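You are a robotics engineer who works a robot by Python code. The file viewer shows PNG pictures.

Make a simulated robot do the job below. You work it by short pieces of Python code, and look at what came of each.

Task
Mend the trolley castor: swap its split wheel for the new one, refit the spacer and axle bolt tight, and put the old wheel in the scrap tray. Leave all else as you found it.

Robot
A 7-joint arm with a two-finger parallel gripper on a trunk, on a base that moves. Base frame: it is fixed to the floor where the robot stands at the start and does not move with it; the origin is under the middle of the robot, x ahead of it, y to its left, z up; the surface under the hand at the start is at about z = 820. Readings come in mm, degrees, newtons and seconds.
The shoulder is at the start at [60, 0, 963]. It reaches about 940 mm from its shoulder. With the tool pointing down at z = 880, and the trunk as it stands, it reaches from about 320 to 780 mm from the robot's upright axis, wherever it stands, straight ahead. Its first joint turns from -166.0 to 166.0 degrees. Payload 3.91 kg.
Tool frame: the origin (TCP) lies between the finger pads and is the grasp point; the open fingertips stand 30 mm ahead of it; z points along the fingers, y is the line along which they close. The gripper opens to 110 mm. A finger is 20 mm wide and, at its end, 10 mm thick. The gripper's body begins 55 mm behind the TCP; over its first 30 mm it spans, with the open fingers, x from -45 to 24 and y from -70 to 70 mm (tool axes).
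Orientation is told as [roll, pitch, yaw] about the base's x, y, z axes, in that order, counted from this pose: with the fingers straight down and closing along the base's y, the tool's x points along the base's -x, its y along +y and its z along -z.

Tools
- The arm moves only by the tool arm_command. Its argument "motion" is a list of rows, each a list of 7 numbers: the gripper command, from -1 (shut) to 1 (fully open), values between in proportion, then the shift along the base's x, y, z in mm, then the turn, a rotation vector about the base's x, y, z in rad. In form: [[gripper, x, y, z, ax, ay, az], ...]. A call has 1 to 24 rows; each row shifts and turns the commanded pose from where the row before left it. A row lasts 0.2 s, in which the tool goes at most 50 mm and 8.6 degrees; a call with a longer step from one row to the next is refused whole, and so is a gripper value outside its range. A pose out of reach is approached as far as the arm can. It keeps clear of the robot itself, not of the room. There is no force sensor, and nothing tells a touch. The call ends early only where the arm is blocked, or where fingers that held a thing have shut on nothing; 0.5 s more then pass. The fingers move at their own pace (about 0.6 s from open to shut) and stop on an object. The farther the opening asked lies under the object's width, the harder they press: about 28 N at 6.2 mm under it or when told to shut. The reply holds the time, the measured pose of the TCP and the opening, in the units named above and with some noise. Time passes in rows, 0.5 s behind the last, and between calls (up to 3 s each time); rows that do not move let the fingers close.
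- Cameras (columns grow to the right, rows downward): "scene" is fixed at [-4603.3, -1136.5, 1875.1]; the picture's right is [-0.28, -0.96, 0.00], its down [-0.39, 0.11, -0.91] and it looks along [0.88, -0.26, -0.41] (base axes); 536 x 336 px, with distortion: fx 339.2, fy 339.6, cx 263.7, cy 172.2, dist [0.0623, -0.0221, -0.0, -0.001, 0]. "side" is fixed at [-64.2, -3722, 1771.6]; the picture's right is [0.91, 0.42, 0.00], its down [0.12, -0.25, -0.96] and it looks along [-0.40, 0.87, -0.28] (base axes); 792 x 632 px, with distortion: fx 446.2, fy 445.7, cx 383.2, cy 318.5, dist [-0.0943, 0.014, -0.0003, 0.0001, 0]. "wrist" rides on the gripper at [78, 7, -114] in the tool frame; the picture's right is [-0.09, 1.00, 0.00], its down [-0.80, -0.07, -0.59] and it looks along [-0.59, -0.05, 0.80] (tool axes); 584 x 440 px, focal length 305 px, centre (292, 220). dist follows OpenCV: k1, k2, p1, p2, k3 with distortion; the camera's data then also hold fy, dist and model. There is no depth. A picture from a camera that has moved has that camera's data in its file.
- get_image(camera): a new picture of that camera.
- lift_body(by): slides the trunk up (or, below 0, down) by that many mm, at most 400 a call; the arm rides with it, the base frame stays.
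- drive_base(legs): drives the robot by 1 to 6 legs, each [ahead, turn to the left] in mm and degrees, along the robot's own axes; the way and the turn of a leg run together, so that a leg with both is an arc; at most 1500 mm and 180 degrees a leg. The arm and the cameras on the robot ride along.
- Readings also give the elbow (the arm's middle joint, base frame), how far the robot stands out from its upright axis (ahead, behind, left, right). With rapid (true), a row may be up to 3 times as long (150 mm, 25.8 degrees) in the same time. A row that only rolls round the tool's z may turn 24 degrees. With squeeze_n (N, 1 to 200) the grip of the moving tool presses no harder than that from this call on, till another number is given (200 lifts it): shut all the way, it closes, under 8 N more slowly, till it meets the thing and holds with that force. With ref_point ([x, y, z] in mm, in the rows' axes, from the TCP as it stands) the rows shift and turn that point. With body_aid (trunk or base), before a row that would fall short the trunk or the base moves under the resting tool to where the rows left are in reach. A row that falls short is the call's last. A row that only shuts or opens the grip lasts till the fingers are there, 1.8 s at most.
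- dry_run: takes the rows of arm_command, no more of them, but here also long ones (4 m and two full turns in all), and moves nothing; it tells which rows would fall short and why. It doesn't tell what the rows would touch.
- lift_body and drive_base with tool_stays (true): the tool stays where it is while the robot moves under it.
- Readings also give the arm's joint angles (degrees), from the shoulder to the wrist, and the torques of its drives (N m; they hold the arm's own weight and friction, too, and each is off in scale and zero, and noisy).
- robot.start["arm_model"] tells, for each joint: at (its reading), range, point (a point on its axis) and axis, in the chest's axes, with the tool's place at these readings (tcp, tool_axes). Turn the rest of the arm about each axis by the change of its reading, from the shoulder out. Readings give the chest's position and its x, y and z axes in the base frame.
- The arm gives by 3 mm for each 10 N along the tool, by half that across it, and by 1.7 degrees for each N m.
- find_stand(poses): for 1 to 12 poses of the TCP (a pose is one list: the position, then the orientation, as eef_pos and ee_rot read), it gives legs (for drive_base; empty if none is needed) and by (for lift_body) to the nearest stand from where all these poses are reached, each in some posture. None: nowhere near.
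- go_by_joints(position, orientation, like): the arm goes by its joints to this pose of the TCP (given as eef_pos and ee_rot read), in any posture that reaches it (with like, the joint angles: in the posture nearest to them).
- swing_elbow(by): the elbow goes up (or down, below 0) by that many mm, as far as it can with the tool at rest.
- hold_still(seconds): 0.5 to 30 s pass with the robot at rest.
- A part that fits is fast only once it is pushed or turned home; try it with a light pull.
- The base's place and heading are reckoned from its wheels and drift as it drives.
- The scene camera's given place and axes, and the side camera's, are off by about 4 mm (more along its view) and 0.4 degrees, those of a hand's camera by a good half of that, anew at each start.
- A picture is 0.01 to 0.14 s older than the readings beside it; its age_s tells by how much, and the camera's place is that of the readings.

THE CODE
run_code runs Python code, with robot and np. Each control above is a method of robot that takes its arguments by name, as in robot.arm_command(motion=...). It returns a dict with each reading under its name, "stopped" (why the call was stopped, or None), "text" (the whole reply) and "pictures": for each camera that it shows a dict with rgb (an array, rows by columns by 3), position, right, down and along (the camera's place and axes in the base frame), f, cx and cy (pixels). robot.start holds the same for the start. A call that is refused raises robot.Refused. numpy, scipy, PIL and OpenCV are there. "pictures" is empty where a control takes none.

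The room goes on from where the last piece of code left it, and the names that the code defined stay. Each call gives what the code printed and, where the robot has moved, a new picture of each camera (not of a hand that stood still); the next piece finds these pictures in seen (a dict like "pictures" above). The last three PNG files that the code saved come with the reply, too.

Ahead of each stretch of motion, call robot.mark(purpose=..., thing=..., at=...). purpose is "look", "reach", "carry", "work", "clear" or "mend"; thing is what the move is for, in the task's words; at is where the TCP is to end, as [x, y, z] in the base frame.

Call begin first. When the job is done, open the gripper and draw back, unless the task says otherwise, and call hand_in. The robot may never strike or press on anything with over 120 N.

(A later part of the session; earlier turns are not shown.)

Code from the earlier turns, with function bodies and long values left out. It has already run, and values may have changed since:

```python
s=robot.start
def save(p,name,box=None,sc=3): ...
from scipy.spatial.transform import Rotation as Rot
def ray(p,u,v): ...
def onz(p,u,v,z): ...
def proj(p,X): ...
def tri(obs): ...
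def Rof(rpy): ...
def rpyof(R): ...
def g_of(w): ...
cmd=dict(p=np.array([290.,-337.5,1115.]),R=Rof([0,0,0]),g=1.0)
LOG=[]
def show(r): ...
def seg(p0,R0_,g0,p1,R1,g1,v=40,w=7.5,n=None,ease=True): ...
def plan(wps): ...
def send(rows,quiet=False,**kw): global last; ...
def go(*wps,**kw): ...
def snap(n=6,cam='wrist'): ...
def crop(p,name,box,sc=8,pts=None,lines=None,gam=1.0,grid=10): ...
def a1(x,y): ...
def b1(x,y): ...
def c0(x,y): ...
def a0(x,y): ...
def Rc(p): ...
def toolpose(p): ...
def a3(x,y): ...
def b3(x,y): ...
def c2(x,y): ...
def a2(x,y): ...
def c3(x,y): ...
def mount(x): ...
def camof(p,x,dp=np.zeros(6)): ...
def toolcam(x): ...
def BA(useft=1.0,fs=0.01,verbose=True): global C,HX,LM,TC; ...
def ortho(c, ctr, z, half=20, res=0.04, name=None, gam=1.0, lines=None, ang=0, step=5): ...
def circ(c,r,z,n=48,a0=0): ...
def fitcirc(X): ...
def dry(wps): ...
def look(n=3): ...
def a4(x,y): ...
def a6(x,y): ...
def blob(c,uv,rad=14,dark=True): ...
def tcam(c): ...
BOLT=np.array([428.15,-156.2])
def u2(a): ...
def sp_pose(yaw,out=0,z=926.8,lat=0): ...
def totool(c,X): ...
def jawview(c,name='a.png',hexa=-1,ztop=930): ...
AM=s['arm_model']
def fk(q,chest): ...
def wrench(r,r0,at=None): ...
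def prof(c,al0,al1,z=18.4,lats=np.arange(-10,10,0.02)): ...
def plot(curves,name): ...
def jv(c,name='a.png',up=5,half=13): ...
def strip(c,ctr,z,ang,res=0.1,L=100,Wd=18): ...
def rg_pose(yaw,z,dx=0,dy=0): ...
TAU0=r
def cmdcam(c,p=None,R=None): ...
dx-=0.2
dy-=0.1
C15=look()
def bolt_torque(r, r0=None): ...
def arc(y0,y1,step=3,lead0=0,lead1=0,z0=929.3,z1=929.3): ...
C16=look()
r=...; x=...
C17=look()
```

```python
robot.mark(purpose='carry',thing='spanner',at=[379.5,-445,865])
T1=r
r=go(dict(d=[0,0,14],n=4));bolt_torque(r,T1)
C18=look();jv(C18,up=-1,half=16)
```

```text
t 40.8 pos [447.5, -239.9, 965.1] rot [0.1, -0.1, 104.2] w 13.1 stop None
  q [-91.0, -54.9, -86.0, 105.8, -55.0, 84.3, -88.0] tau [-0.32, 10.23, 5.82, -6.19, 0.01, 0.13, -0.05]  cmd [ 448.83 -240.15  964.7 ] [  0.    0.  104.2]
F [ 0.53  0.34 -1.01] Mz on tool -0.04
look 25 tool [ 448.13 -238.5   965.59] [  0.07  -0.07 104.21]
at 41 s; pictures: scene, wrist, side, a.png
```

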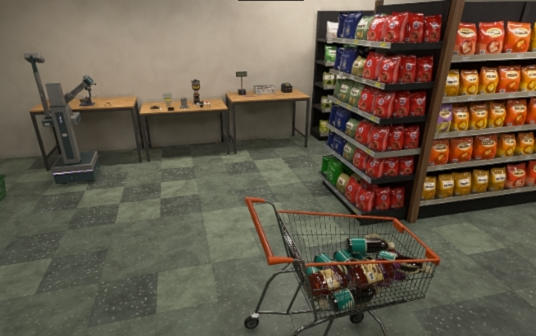

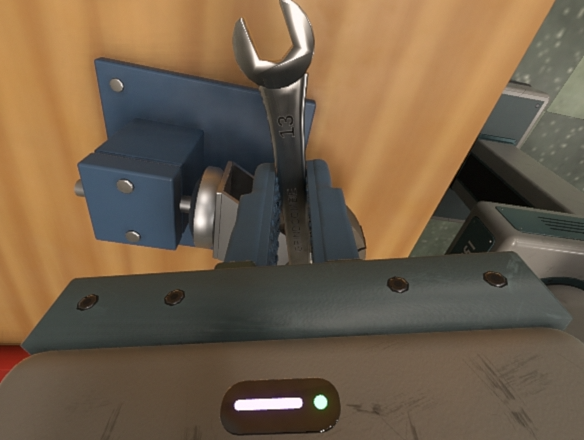

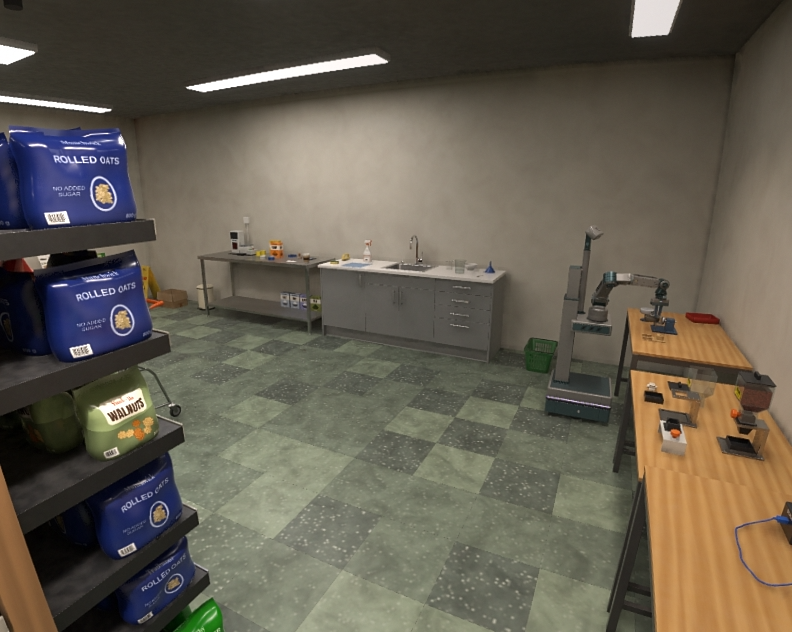

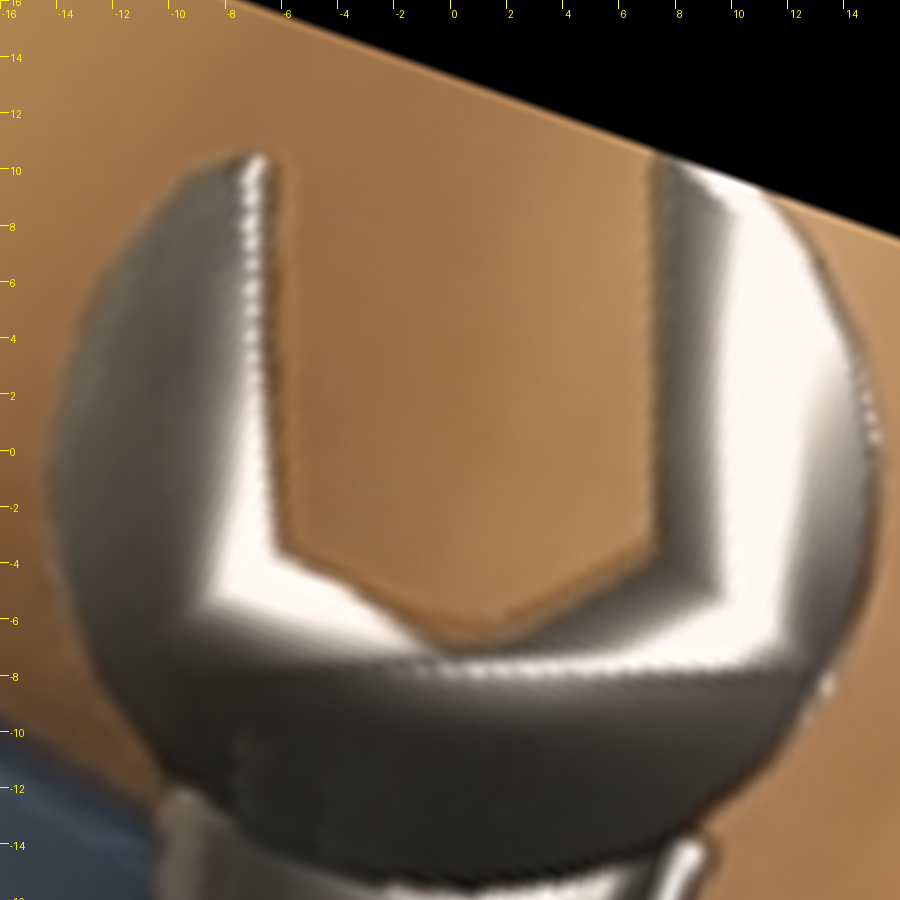

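```python
pp=np.array([362,-232,992.]);print(proj(cmdcam(C18,pp,Rof([0,0,95])),np.r_[BOLT,930]))
r=go(dict(p=[430,-240,980],R=[0,0,102],n=1),dict(p=pp,R=[0,0,95],n=2))
C19=look();ortho(C19,BOLT,930,25,0.05,'a.png',lines=[circ(BOLT,7.5,930,6,-1)]);crop(C19,'b.png',(130,150,260,275),8)
```

```text
[204.07 248.57]
t 41.9 pos [362.3, -232.6, 991.6] rot [0.2, 0.2, 95.2] w 13.1 stop None
  q [-73.8, -50.4, -75.5, 117.0, -48.8, 83.5, -81.6] tau [-0.4, 7.66, 5.28, -7.04, 0.09, 0.15, -0.06]  cmd [ 362. -232.  992.] [ 0.  0. 95.]
look 26 tool [ 362.83 -232.26  990.79] [ 0.2   0.21 95.08]
at 42 s; pictures: scene, wrist, side, a.png, b.png
```

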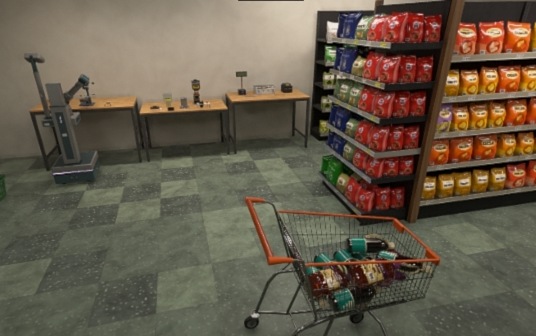

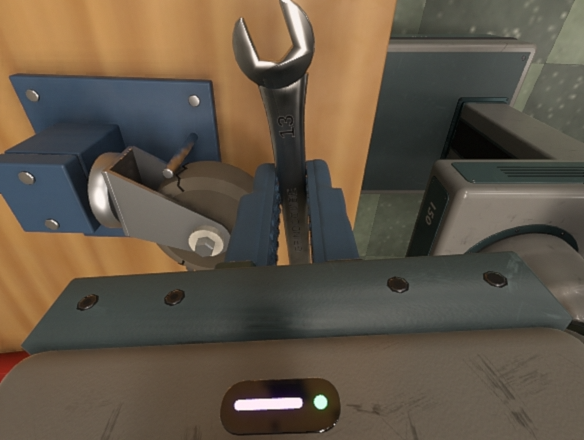

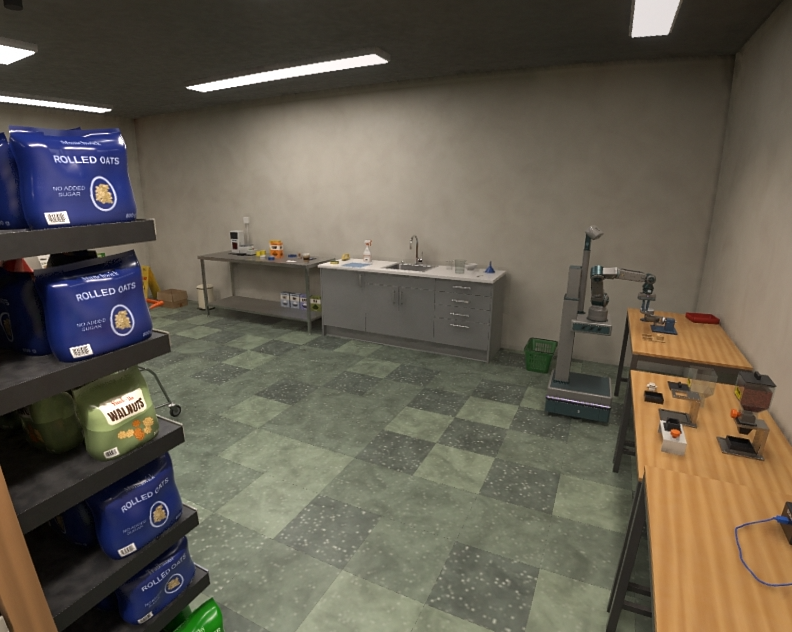

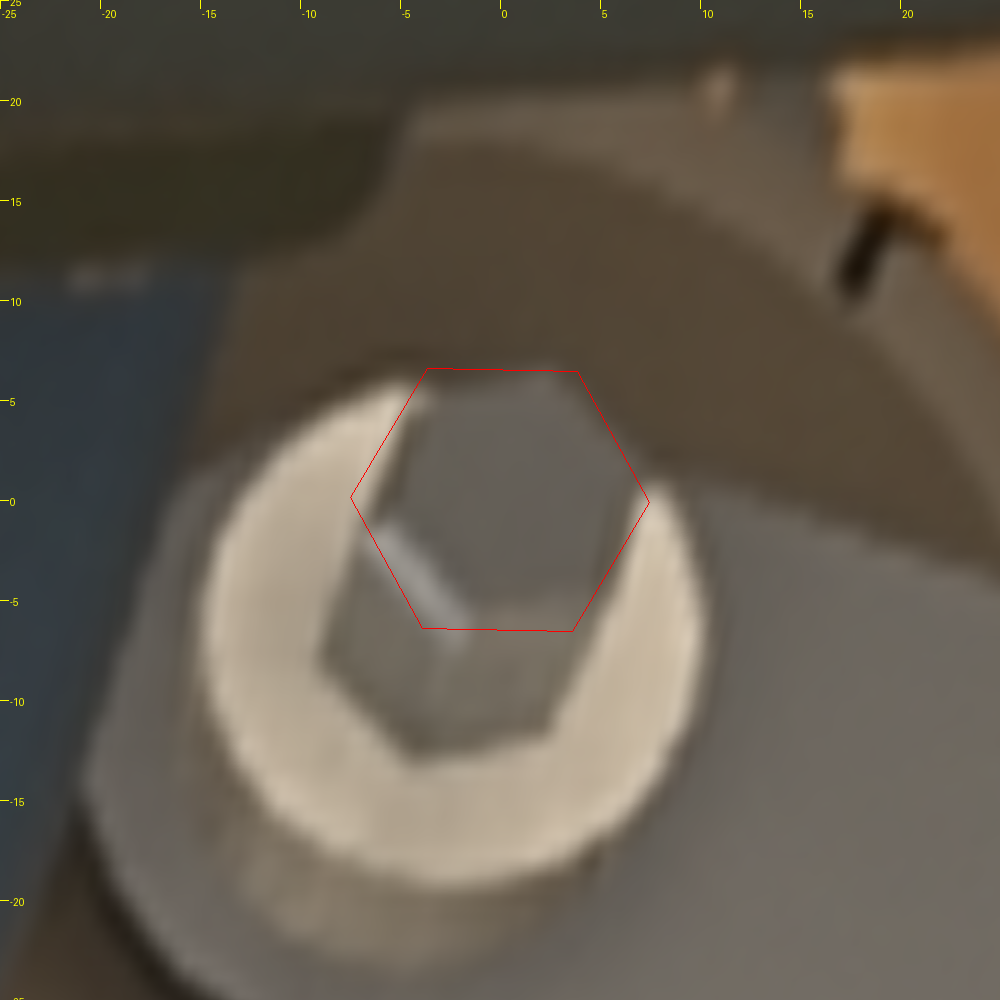

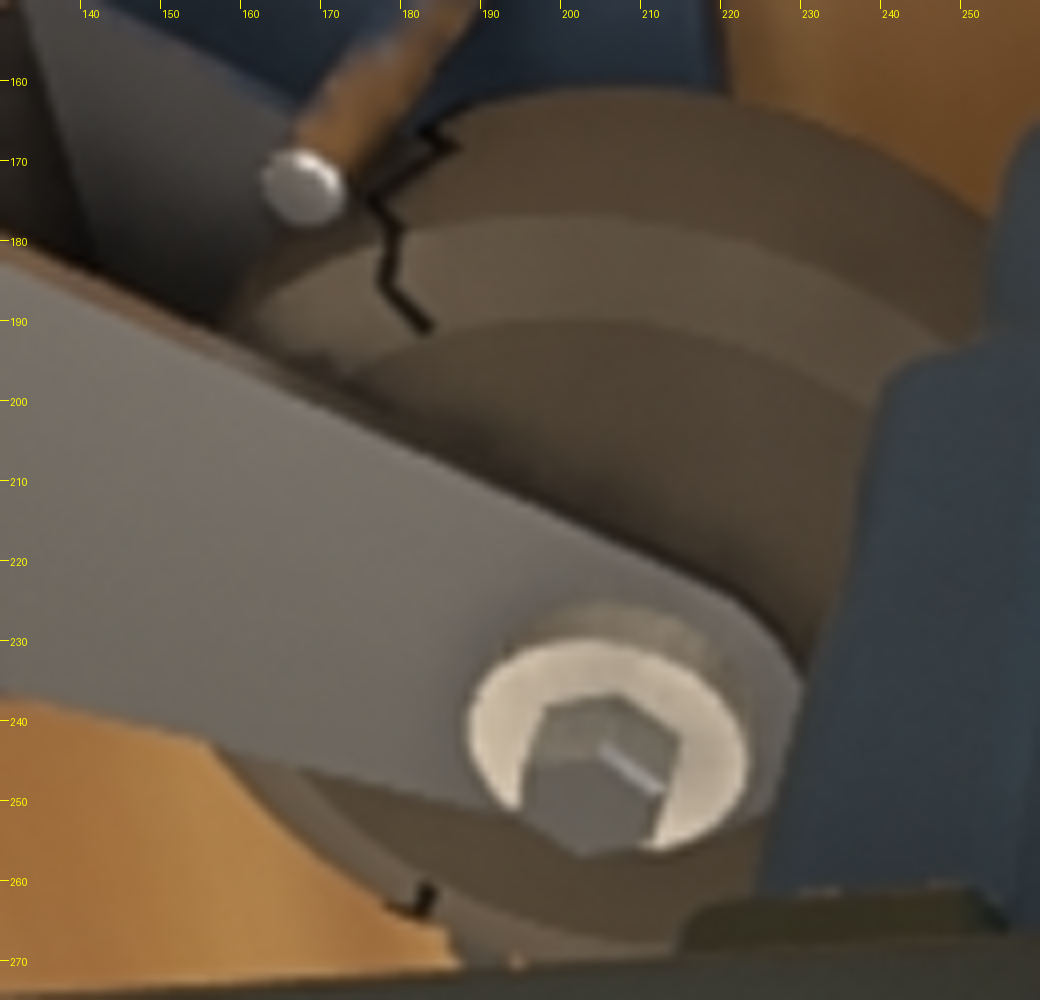

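```python
r=go(dict(p=[374,-375,965],R=[0,0,89],n=4),dict(p=[379.6,-440,905],R=[0,0,87.7],n=2),dict(p=[379.6,-445.3,872],n=2),dict(p=[379.6,-445.3,864.6],n=2))
C20=look();crop(C20,'a.png',(60,0,400,275),4)
```

```text
t 44.2 pos [378.8, -444.8, 864.4] rot [0.2, -0.3, 87.6] w 13.1 stop None
  q [-81.0, -66.8, -98.3, 92.8, -66.8, 81.4, -97.4] tau [0.02, 13.34, 6.56, -4.12, -0.01, 0.02, -0.01]  cmd [ 379.6 -445.3  864.6] [ 0.   0.  87.7]
look 27 tool [ 379.34 -444.39  863.86] [ 0.07 -0.27 87.66]
at 44 s; pictures: scene, wrist, side, a.png
```

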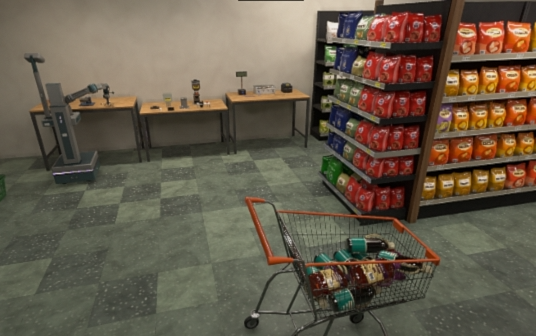

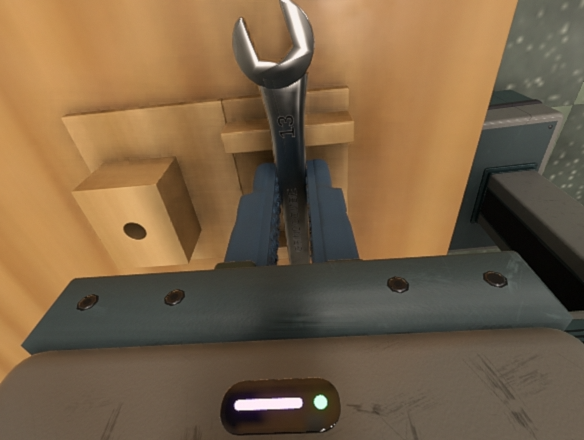

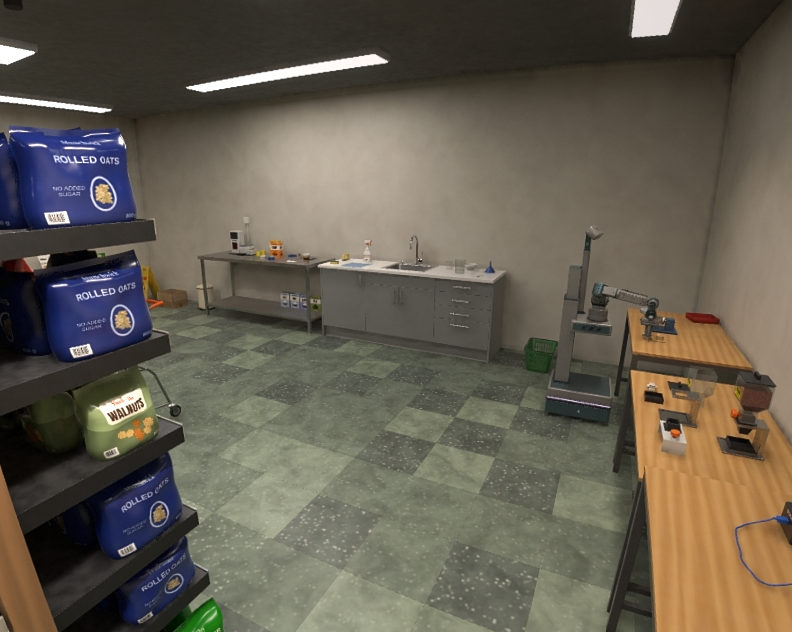

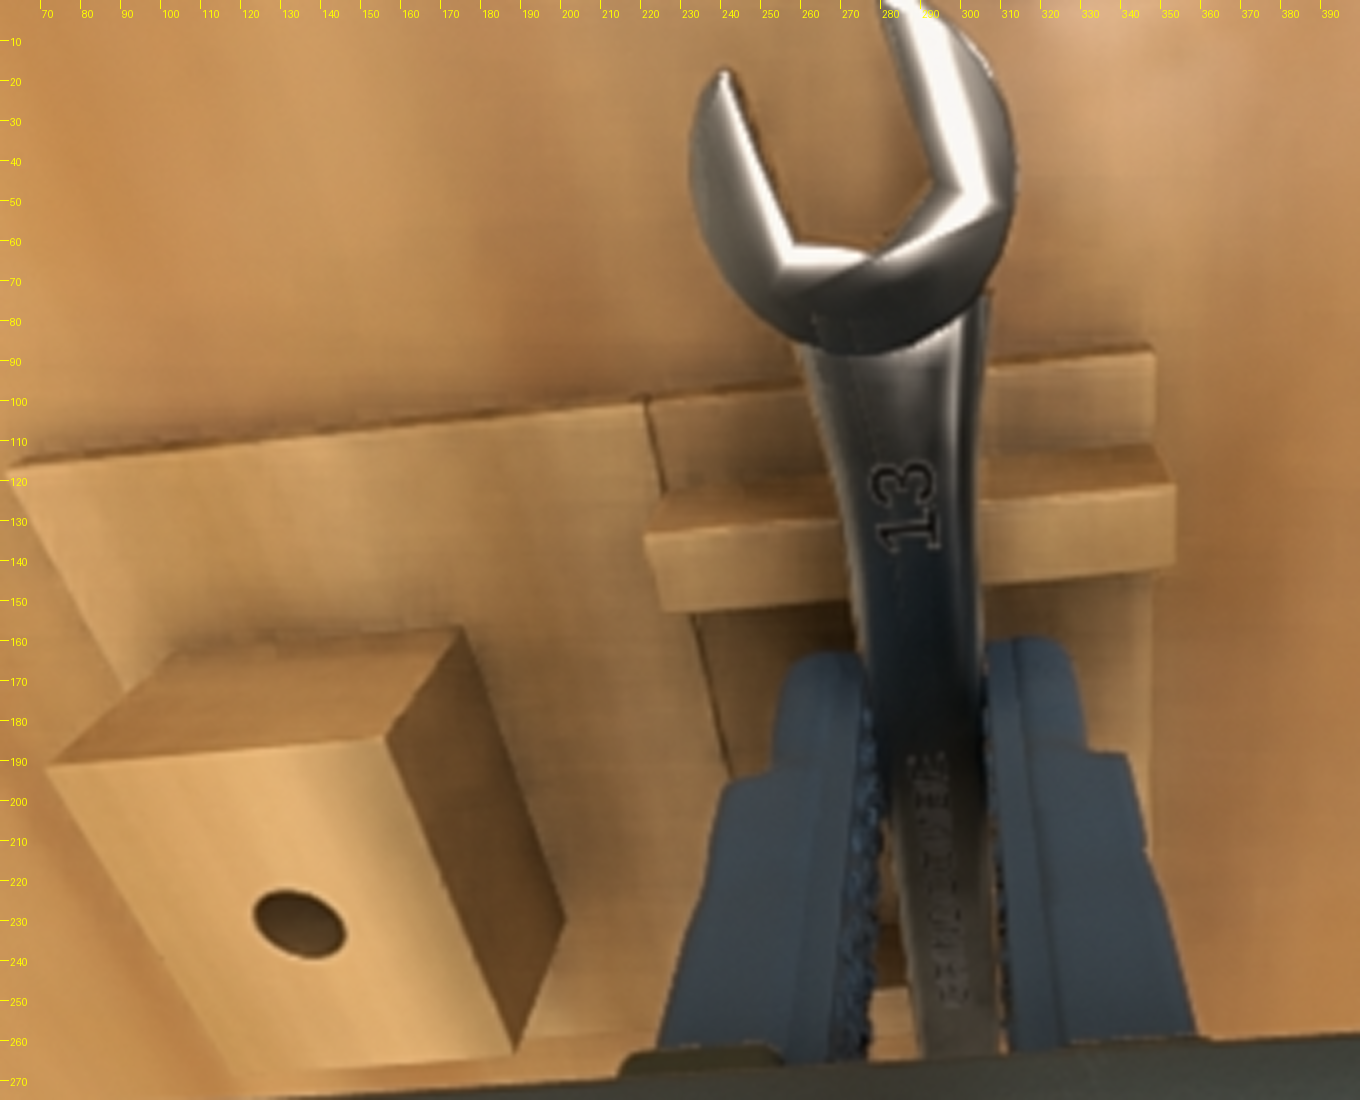

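```python
BX=np.array([428.6,-155.9])
robot.mark(purpose='clear',thing='spanner',at=[379.6,-445.3,895])
r=go(dict(w=30,n=1),dict(d=[0,0,30],n=1),quiet=True)
C21=look()
robot.mark(purpose='reach',thing='axle bolt',at=[428.6,-155.9,954.2])
r=go(dict(p=[393,-385,965],R=[0,0,5],n=5),dict(p=[413,-260,992],R=[0,0,-85],n=5),dict(p=[*BX,972],R=[0,0,-169],n=5),rapid=True)
print(r['text'])
C22=look();ortho(cmdcam(C22),BX,930.3,25,0.05,'a.png',lines=[circ(BX,7.5,930.3,6,11)]);crop(C21,'b.png',(60,0,400,275),3)
```

```text
look 28 tool [ 378.68 -445.25  895.64] [ 0.03 -0.25 87.55]
t 49.0 pos [428.7, -156.5, 971.3] rot [0.2, -0.2, -169.2] w 30.4 stop None
  q [-109.0, -11.6, -126.2, 115.6, -11.2, 58.2, 157.3] tau [-0.53, 5.34, 1.18, -8.73, -0.08, 0.05, -0.03]  cmd [ 428.6 -155.9  972. ] [   0.    0. -169.]
clock: 49.0
eef_pos: [428.7, -156.5, 971.3]
ee_rot: [0.2, -0.2, -169.2]
grip_width: 30.4
joint angles: [-109.0, -11.6, -126.2, 115.6, -11.2, 58.2, 157.3]
joint torques: [-0.53, 5.34, 1.18, -8.73, -0.08, 0.05, -0.03]
elbow: [120.4, -82.1, 1331.4]
joints allow a turn about the tool's z of: [20.0, -360.0]
trunk travel left (down, up): [-408.0, 202.0]
robot x, y, heading: [-1.2, -0.1, -0.2]
stands out: [530.0, 250.0, 258.0, 258.0]
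chest position: [0.0, 0.3, 963.5]
chest axes: [[1.0, 0.0, 0.0], [0.0, 1.0, -0.0001], [0.0, 0.0001, 1.0]]
look 29 tool [ 428.09 -154.78  973.02] [  -0.03   -0.31 -169.17]
at 49 s; pictures: scene, wrist, side, a.png, b.png
```

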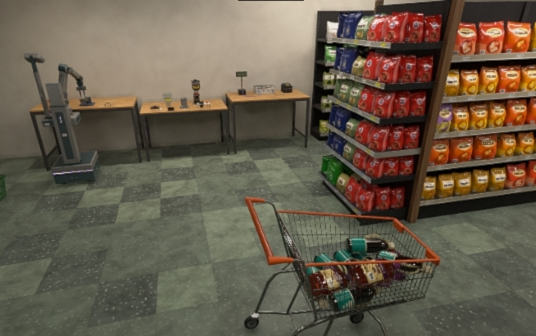

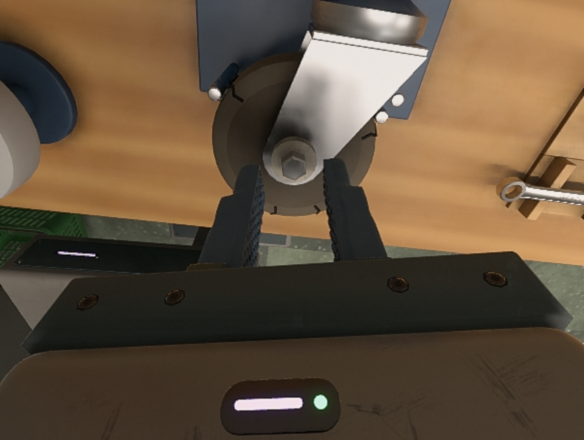

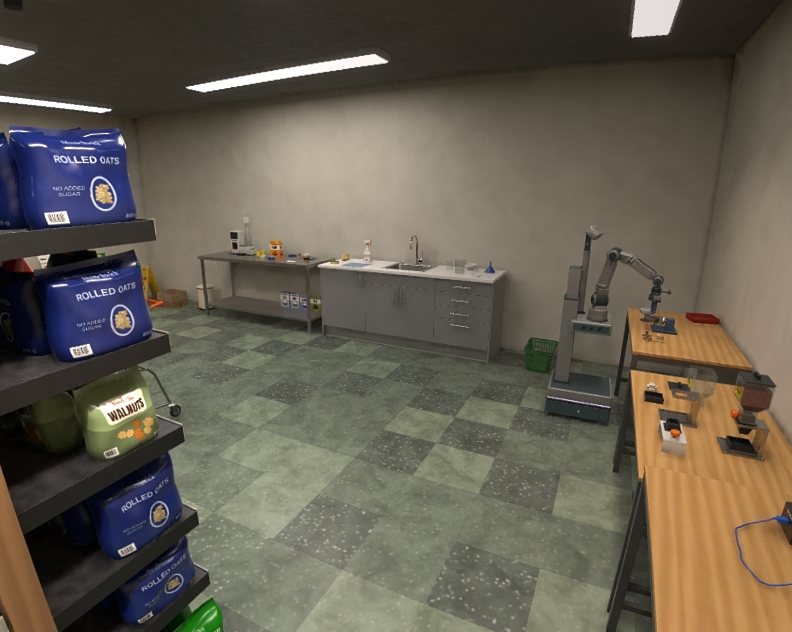

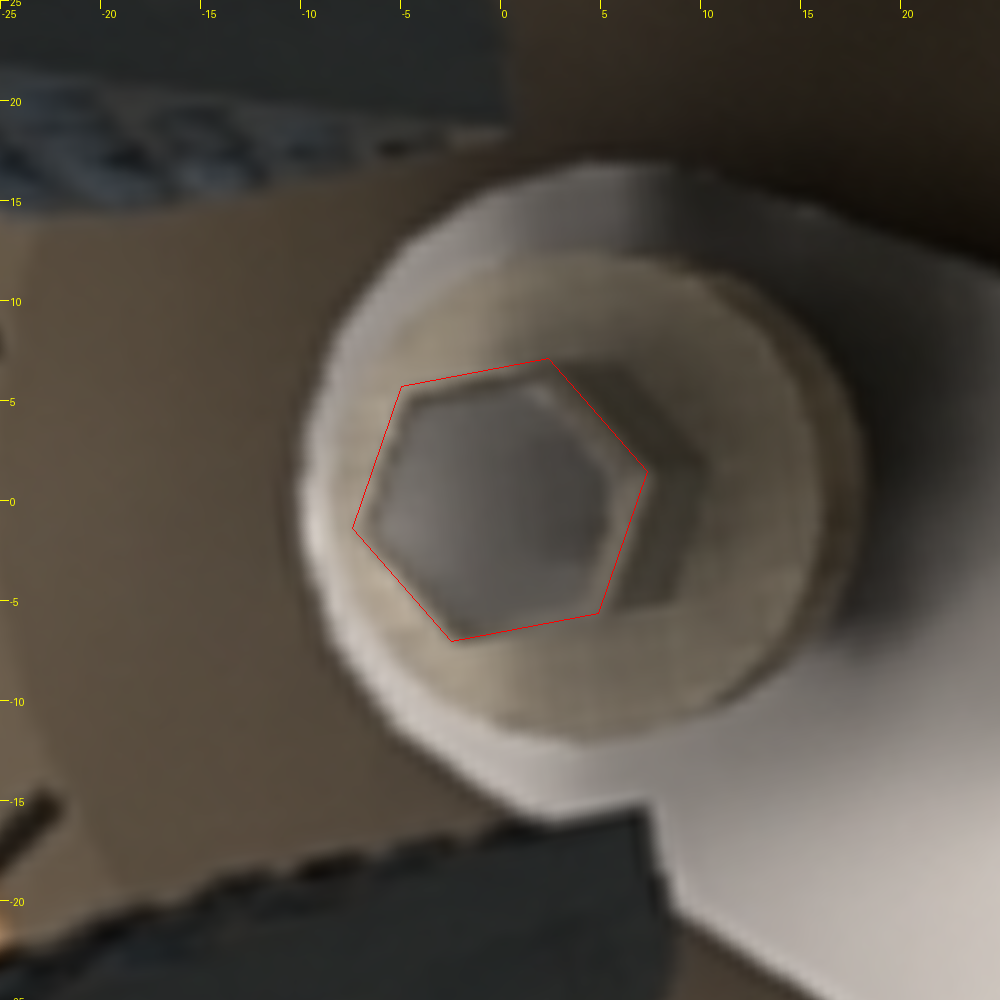

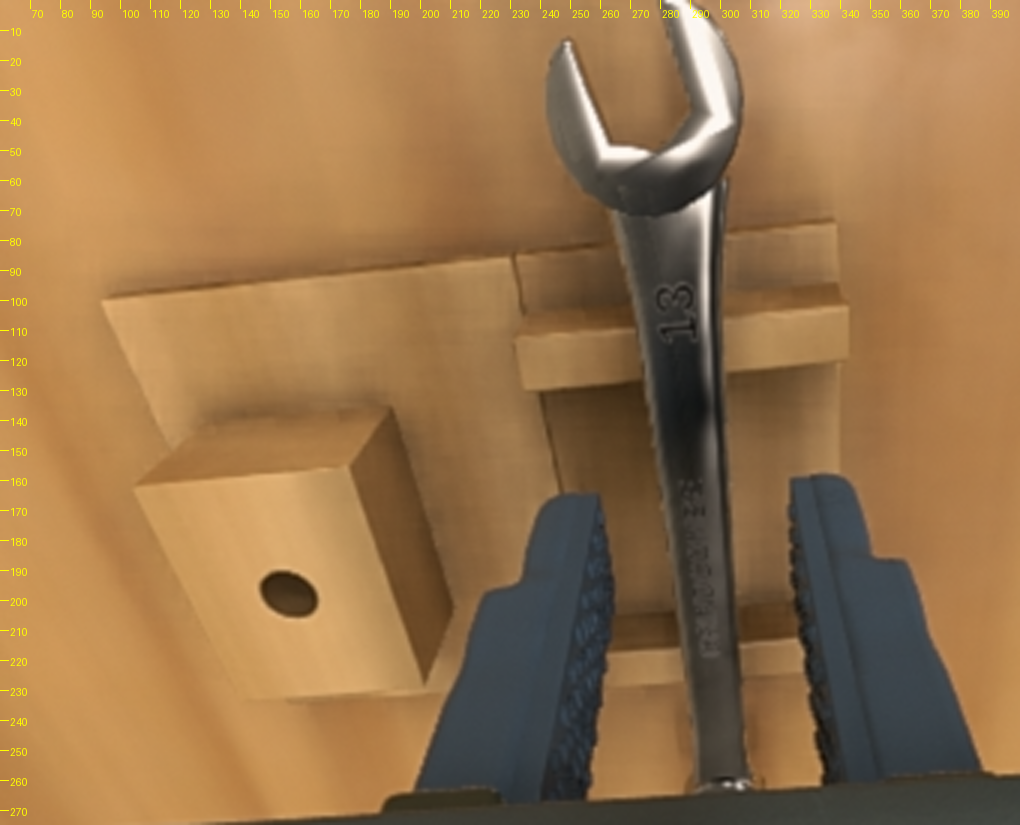

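```python
BX=np.array([428.5,-156.2])
r=go(dict(p=[*BX,954.2],w=22,n=2),quiet=True);TAU0=r
r=go(dict(w=0,n=1));bolt_torque(r)
C23=look();crop(C23,'a.png',(240,130,350,230),8,gam=.7)
robot.mark(purpose='work',thing='axle bolt',at=[428.5,-156.2,956])
def spin(deg,dz,step=20):
    n=int(np.ceil(abs(deg)/step));return send([[cmd['g'],0,0,dz/n,0,0,np.radians(deg)/n]]*n,rapid=True)
r=spin(180,1.0);bolt_torque(r)
C24=look();crop(C24,'b.png',(240,130,350,230),8,gam=.7)
```

```text
t 50.4 pos [427.2, -154.6, 955.4] rot [0.1, -0.2, -169.2] w 13.6 stop None
  q [-109.8, -13.4, -126.6, 117.2, -13.2, 55.6, 159.2] tau [-0.2, 5.75, 1.58, -8.53, 0.12, 0.1, -0.09]  cmd [ 428.5 -156.2  954.2] [   0.    0. -169.]
F [ 0.31 -0.94 -0.68] Mz on tool -0.01
look 30 tool [ 427.67 -154.75  954.58] [   0.11   -0.29 -169.24]
t 52.7 pos [427.8, -155.4, 954.8] rot [0.0, -0.3, 11.4] w 13.6 stop None
  q [-90.4, -40.9, -88.6, 117.3, -44.1, 70.3, 8.8] tau [1.41, 7.56, 4.4, -7.41, -0.3, 0.85, -0.06]  cmd [ 428.5 -156.2  955.2] [ 0.  0. 11.]
F [ 3.14  2.19 -7.47] Mz on tool 0.0
look 31 tool [ 429.08 -155.71  955.78] [-0.07 -0.27 11.34]
at 53 s; pictures: scene, wrist, side, a.png, b.png
```

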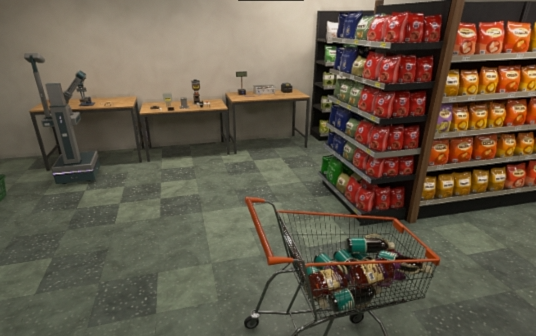

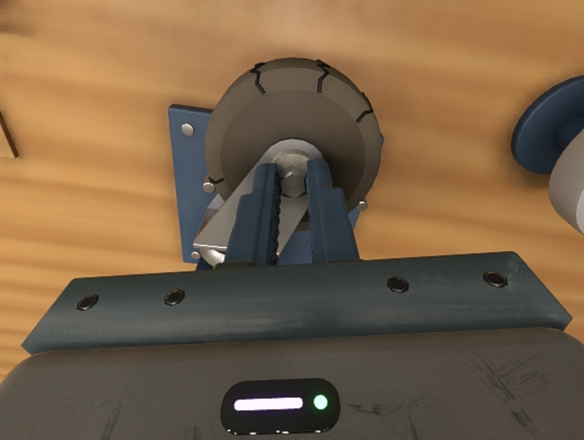

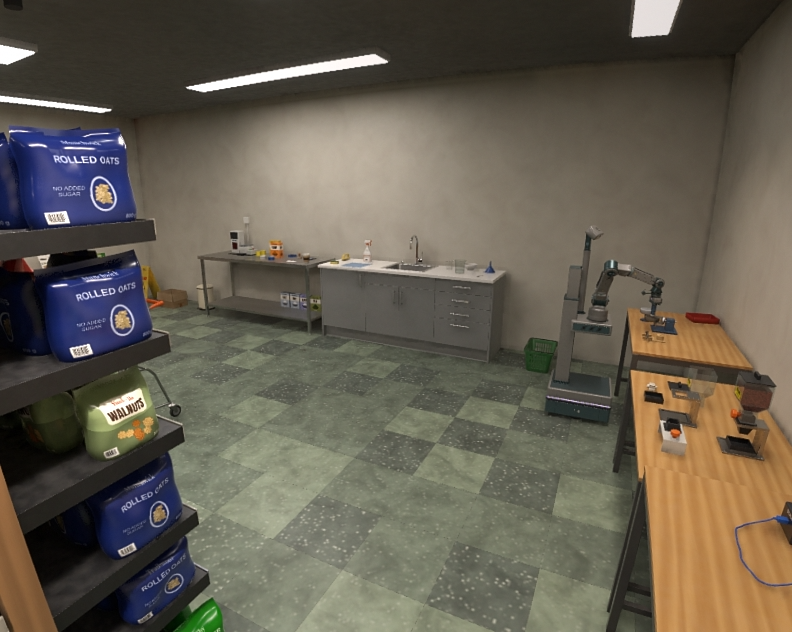

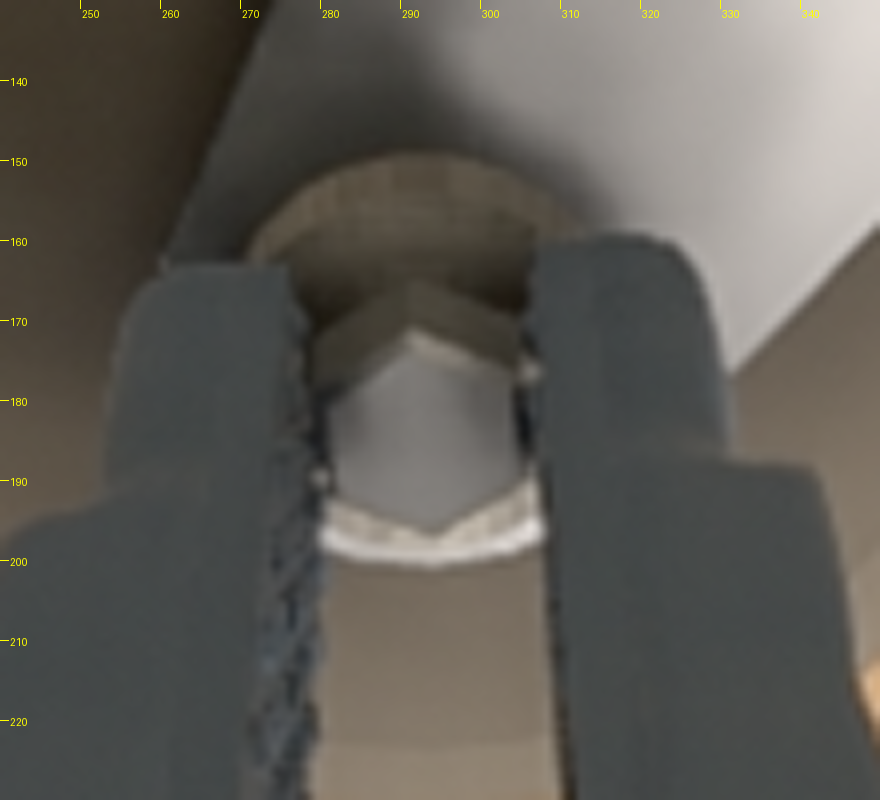

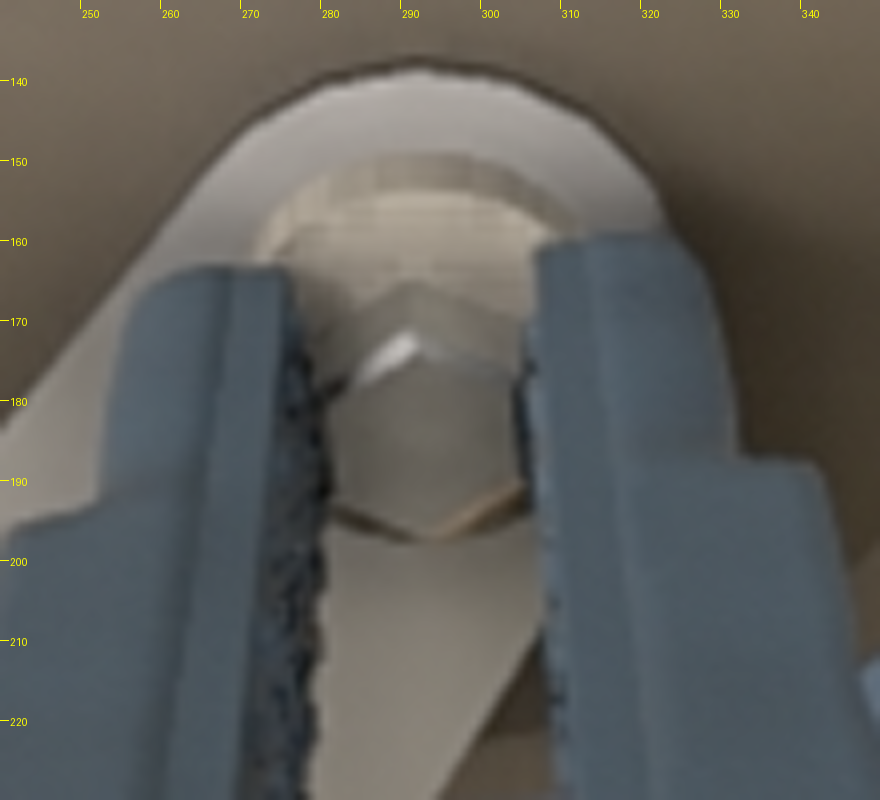

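```python
def gfeat(q):
    R=np.eye(3);Rs=[];axs=[]
    for i in range(7):
        a=R@np.array(AM['axis'][i]);a/=np.linalg.norm(a);axs.append(a)
        R=Rot.from_rotvec(a*np.radians(q[i]-AM['at'][i])).as_matrix()@R;Rs.append(R)
    A=np.zeros((7,28))
    for i in range(7):
        for j in range(i,7):
            for k in range(3): A[i,3*j+k]=axs[i]@np.cross(Rs[j][:,k],[0,0,1])
        A[i,21+i]=1
    return A
print([(i,r['clock']) for i,r in enumerate(LOG)])
FREE=[s]+[r for r in LOG if r['clock'] in (1.7,3.6,5.4,9.9,11.8,14.5,16.0,25.5,29.6,40.8,41.9,44.2,49.0)]+[TAU0]
def gfit():
    global GP
    w=1/np.array([.3,.4,.3,.3,.06,.06,.05])
    A=np.vstack([gfeat(r['joint angles'])*w[:,None] for r in FREE]);b=np.concatenate([np.array(r['joint torques'])*w for r in FREE])
    GP=np.linalg.solve(A.T@A+np.diag([.01]*21+[1]*7),A.T@b);print('grav rms',((A@GP-b).reshape(-1,7)/w).std(0))
gfit()
def force(r,dz=-27):
    tcp,pts,axs=fk(r['joint angles'],np.array(r['chest position']));at=tcp+[0,0,dz]
    J=np.array([np.r_[np.cross(a,(at-p)/1000),a[2]] for p,a in zip(pts,axs)])
    dt=-(np.array(r['joint torques'])-gfeat(r['joint angles'])@GP)
    w=1/np.array([.6,.7,.6,.6,.08,.08,.06])
    x=np.linalg.lstsq(J*w[:,None],dt*w,rcond=None)[0];print('  F',x[:3],'Mz',round(x[3],2),'fk',tcp);return x
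force(last)
r=spin(180,3.0);force(r)
C25=look();crop(C25,'b.png',(240,130,350,230),8,gam=.7)
```

```text
[(0, 1.7), (1, 3.6), (2, 5.4), (3, 9.9), (4, 11.8), (5, 14.5), (6, 16.0), (7, 17.0), (8, 17.5), (9, 18.2), (10, 19.5), (11, 20.4), (12, 21.9), (13, 23.3), (14, 25.5), (15, 26.5), (16, 27.7), (17, 29.6), (18, 30.6), (19, 34.4), (20, 35.5), (21, 36.9), (22, 38.1), (23, 39.8), (24, 40.8), (25, 41.9), (26, 44.2), (27, 45.3), (28, 49.0), (29, 49.9), (30, 50.4), (31, 52.7)]
grav rms [0.29 0.36 0.16 0.32 0.05 0.06 0.03]
  F [ 2.74  2.56 -3.11] Mz -0.01 fk [ 428.8  -156.03  955.72]
t 54.9 pos [429.3, -155.3, 956.2] rot [-0.1, 0.0, -169.1] w 13.6 stop None
  q [-95.9, -67.7, -72.7, 117.0, -62.0, 94.1, -153.4] tau [-0.16, 11.1, 6.8, -6.57, -0.22, 0.2, -0.1]  cmd [ 428.5 -156.2  958.2] [   0.    0. -169.]
  F [-0.08  1.01 -4.8 ] Mz -0.04 fk [ 428.08 -155.82  956.01]
look 32 tool [ 427.51 -156.15  957.  ] [  -0.19   -0.06 -169.25]
at 55 s; pictures: scene, wrist, side, b.png
```

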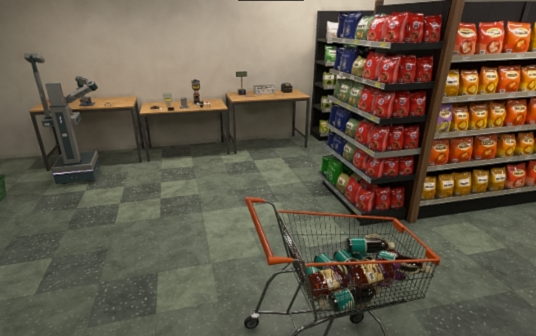

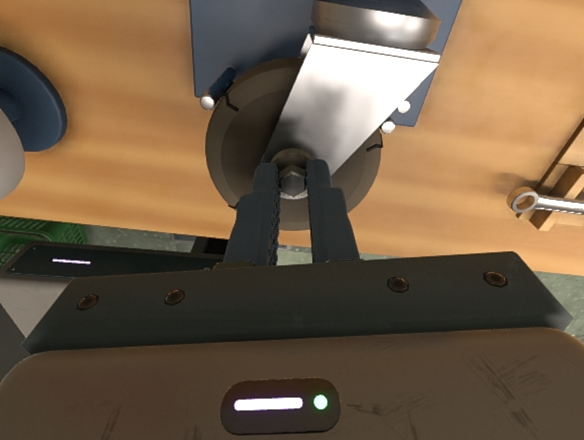

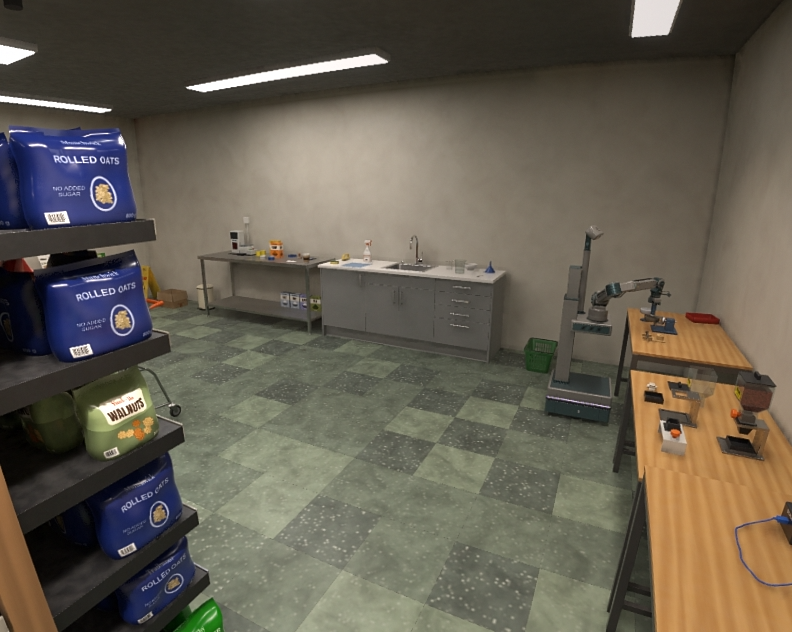

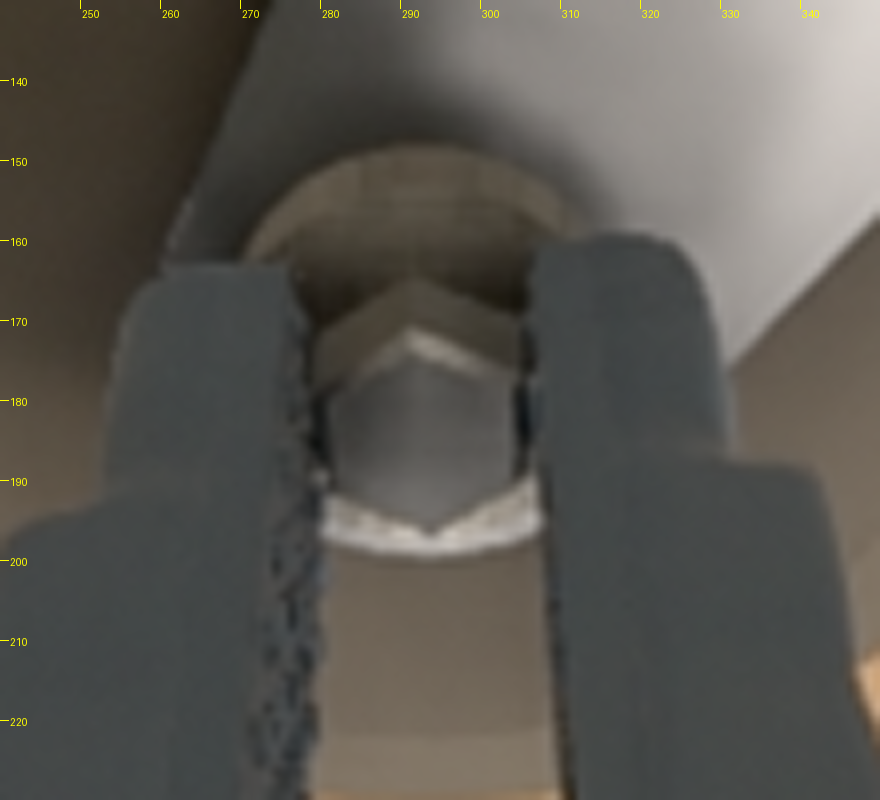

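```python
TURNS=432
def regrip(deg,z,w=24):
    n=int(np.ceil(abs(deg)/23));dz=z-cmd['p'][2]
    rows=[[g_of(w),0,0,0,0,0,0]]+[[g_of(w),0,0,dz/n,0,0,np.radians(deg)/n]]*n+[[g_of(w),0,0,0,0,0,0]]
    r=send(rows,rapid=True,quiet=True);FREE.append(r);gfit()
    return send([[-1,0,0,0,0,0,0]])
r=regrip(-360,955.4);force(r)
C26=look();crop(C26,'a.png',(240,130,350,230),8,gam=.7)
r=spin(180,3.2);x=force(r);TURNS+=180
C27=look();crop(C27,'b.png',(240,130,350,230),8,gam=.7)
```

```text
grav rms [0.28 0.38 0.16 0.31 0.05 0.06 0.03]
t 59.6 pos [428.4, -156.4, 955.1] rot [-0.1, -0.1, -169.0] w 13.6 stop None
  q [-111.1, -12.9, -128.2, 117.0, -12.3, 55.7, 158.1] tau [-0.32, 6.21, 1.17, -8.73, -0.23, -0.01, -0.01]  cmd [ 428.5 -156.2  955.4] [   0.    0. -169.]
  F [0.03 1.02 0.07] Mz 0.03 fk [ 428.53 -155.19  955.68]
look 33 tool [ 428.52 -155.61  956.  ] [  -0.04   -0.14 -169.09]
t 61.8 pos [427.9, -156.5, 956.3] rot [-0.2, 0.1, 11.2] w 13.6 stop None
  q [-90.6, -41.0, -88.3, 117.1, -44.2, 71.0, 9.2] tau [-0.19, 7.71, 5.19, -8.31, 0.17, 0.58, -0.09]  cmd [ 428.5 -156.2  958.6] [ 0.  0. 11.]
  F [ 2.35  0.21 -5.57] Mz -0.04 fk [ 428.74 -155.48  956.97]
look 34 tool [ 428.99 -156.08  956.18] [-0.21  0.03 11.  ]
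at 62 s; pictures: scene, wrist, side, a.png, b.png
```

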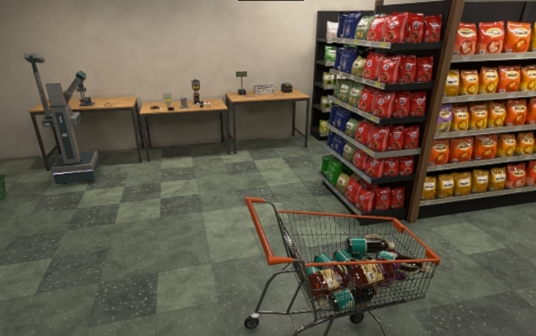

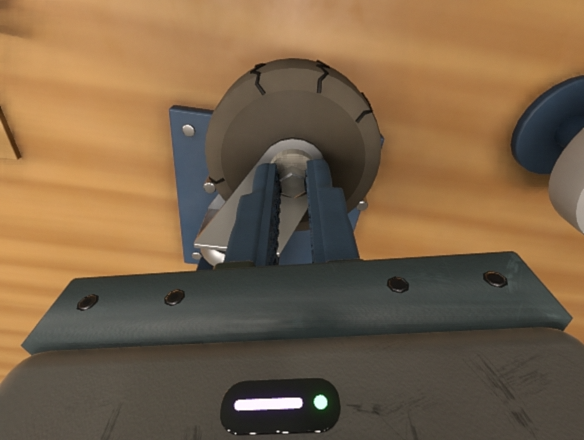

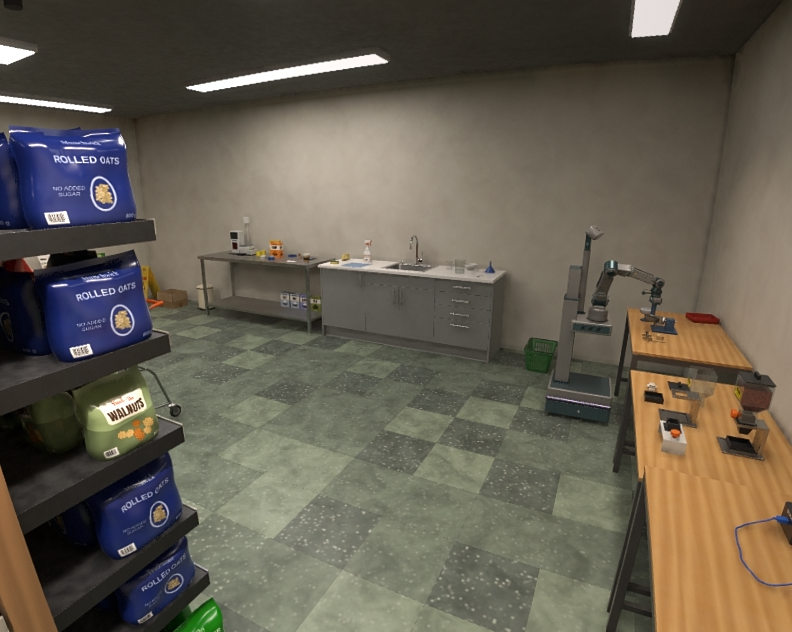

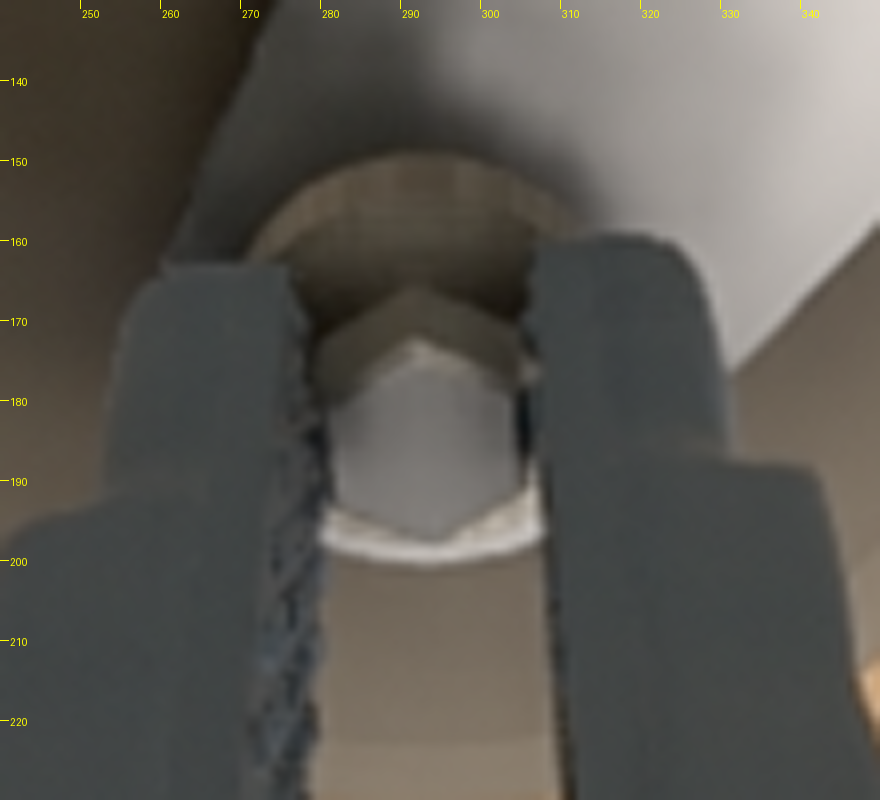

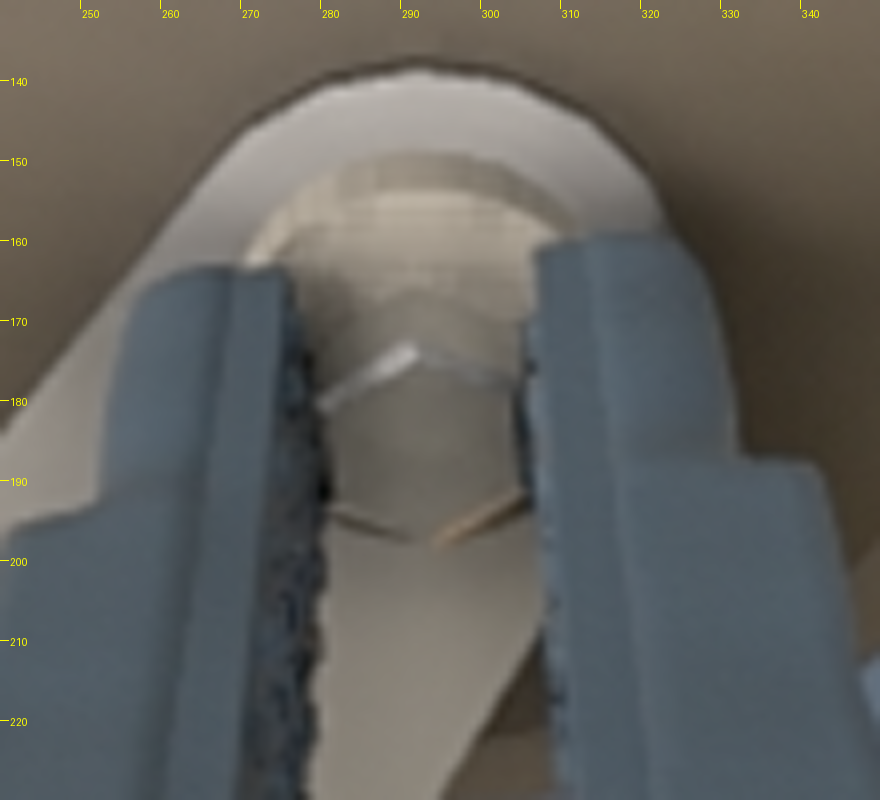

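```python
r=spin(180,1.2);x=force(r);TURNS+=180
z=955.4
while x[2]<-3.2 and TURNS<1100:
    z+=1.25
    r=regrip(-360,z)
    r=spin(180,3.6);x=force(r);TURNS+=180
    if x[2]>=-3.2: break
    r=spin(180,0.8);x=force(r);TURNS+=180
print(TURNS)
C27=look();crop(C27,'b.png',(240,130,350,230),8,gam=.7)
```

```text
t 64.1 pos [427.3, -156.4, 957.0] rot [-0.2, -0.1, -168.6] w 13.6 stop None
  q [-96.0, -67.9, -72.3, 116.9, -62.2, 94.6, -153.7] tau [0.72, 11.04, 7.71, -7.4, -0.63, 0.54, -0.06]  cmd [ 428.5 -156.2  959.8] [   0.    0. -169.]
  F [ 0.03  3.32 -7.77] Mz -0.01 fk [ 428.79 -155.5   957.56]
grav rms [0.29 0.37 0.16 0.31 0.05 0.06 0.03]
t 68.9 pos [427.8, -156.2, 956.7] rot [-0.2, -0.1, -169.1] w 14.0 stop None
  q [-111.7, -12.6, -129.1, 116.9, -11.7, 55.8, 157.7] tau [0.11, 6.25, 1.04, -9.09, -0.25, -0.06, -0.03]  cmd [ 428.5  -156.2   956.65] [   0.    0. -169.]
t 71.2 pos [428.0, -155.2, 956.9] rot [0.1, -0.1, 11.3] w 14.0 stop None
  q [-90.4, -40.6, -88.4, 117.1, -43.6, 70.6, 8.6] tau [-0.07, 7.99, 5.47, -9.23, 0.05, 0.73, -0.07]  cmd [ 428.5  -156.2   960.25] [ 0.  0. 11.]
  F [ 2.73  0.9  -8.41] Mz -0.02 fk [ 429.13 -154.29  957.86]
t 73.4 pos [428.1, -155.5, 958.1] rot [-0.2, 0.0, -168.6] w 14.0 stop None
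  q [-95.9, -67.6, -72.3, 116.9, -62.0, 94.3, -153.8] tau [-0.01, 11.44, 7.58, -7.09, -0.33, 0.13, -0.03]  cmd [ 428.5  -156.2   961.05] [   0.    0. -169.]
  F [-0.58  1.23 -7.14] Mz 0.03 fk [ 428.84 -155.15  958.88]
1152
look 35 tool [ 428.88 -155.14  957.24] [  -0.1    -0.02 -168.79]
at 73 s; pictures: scene, wrist, side, b.png
```

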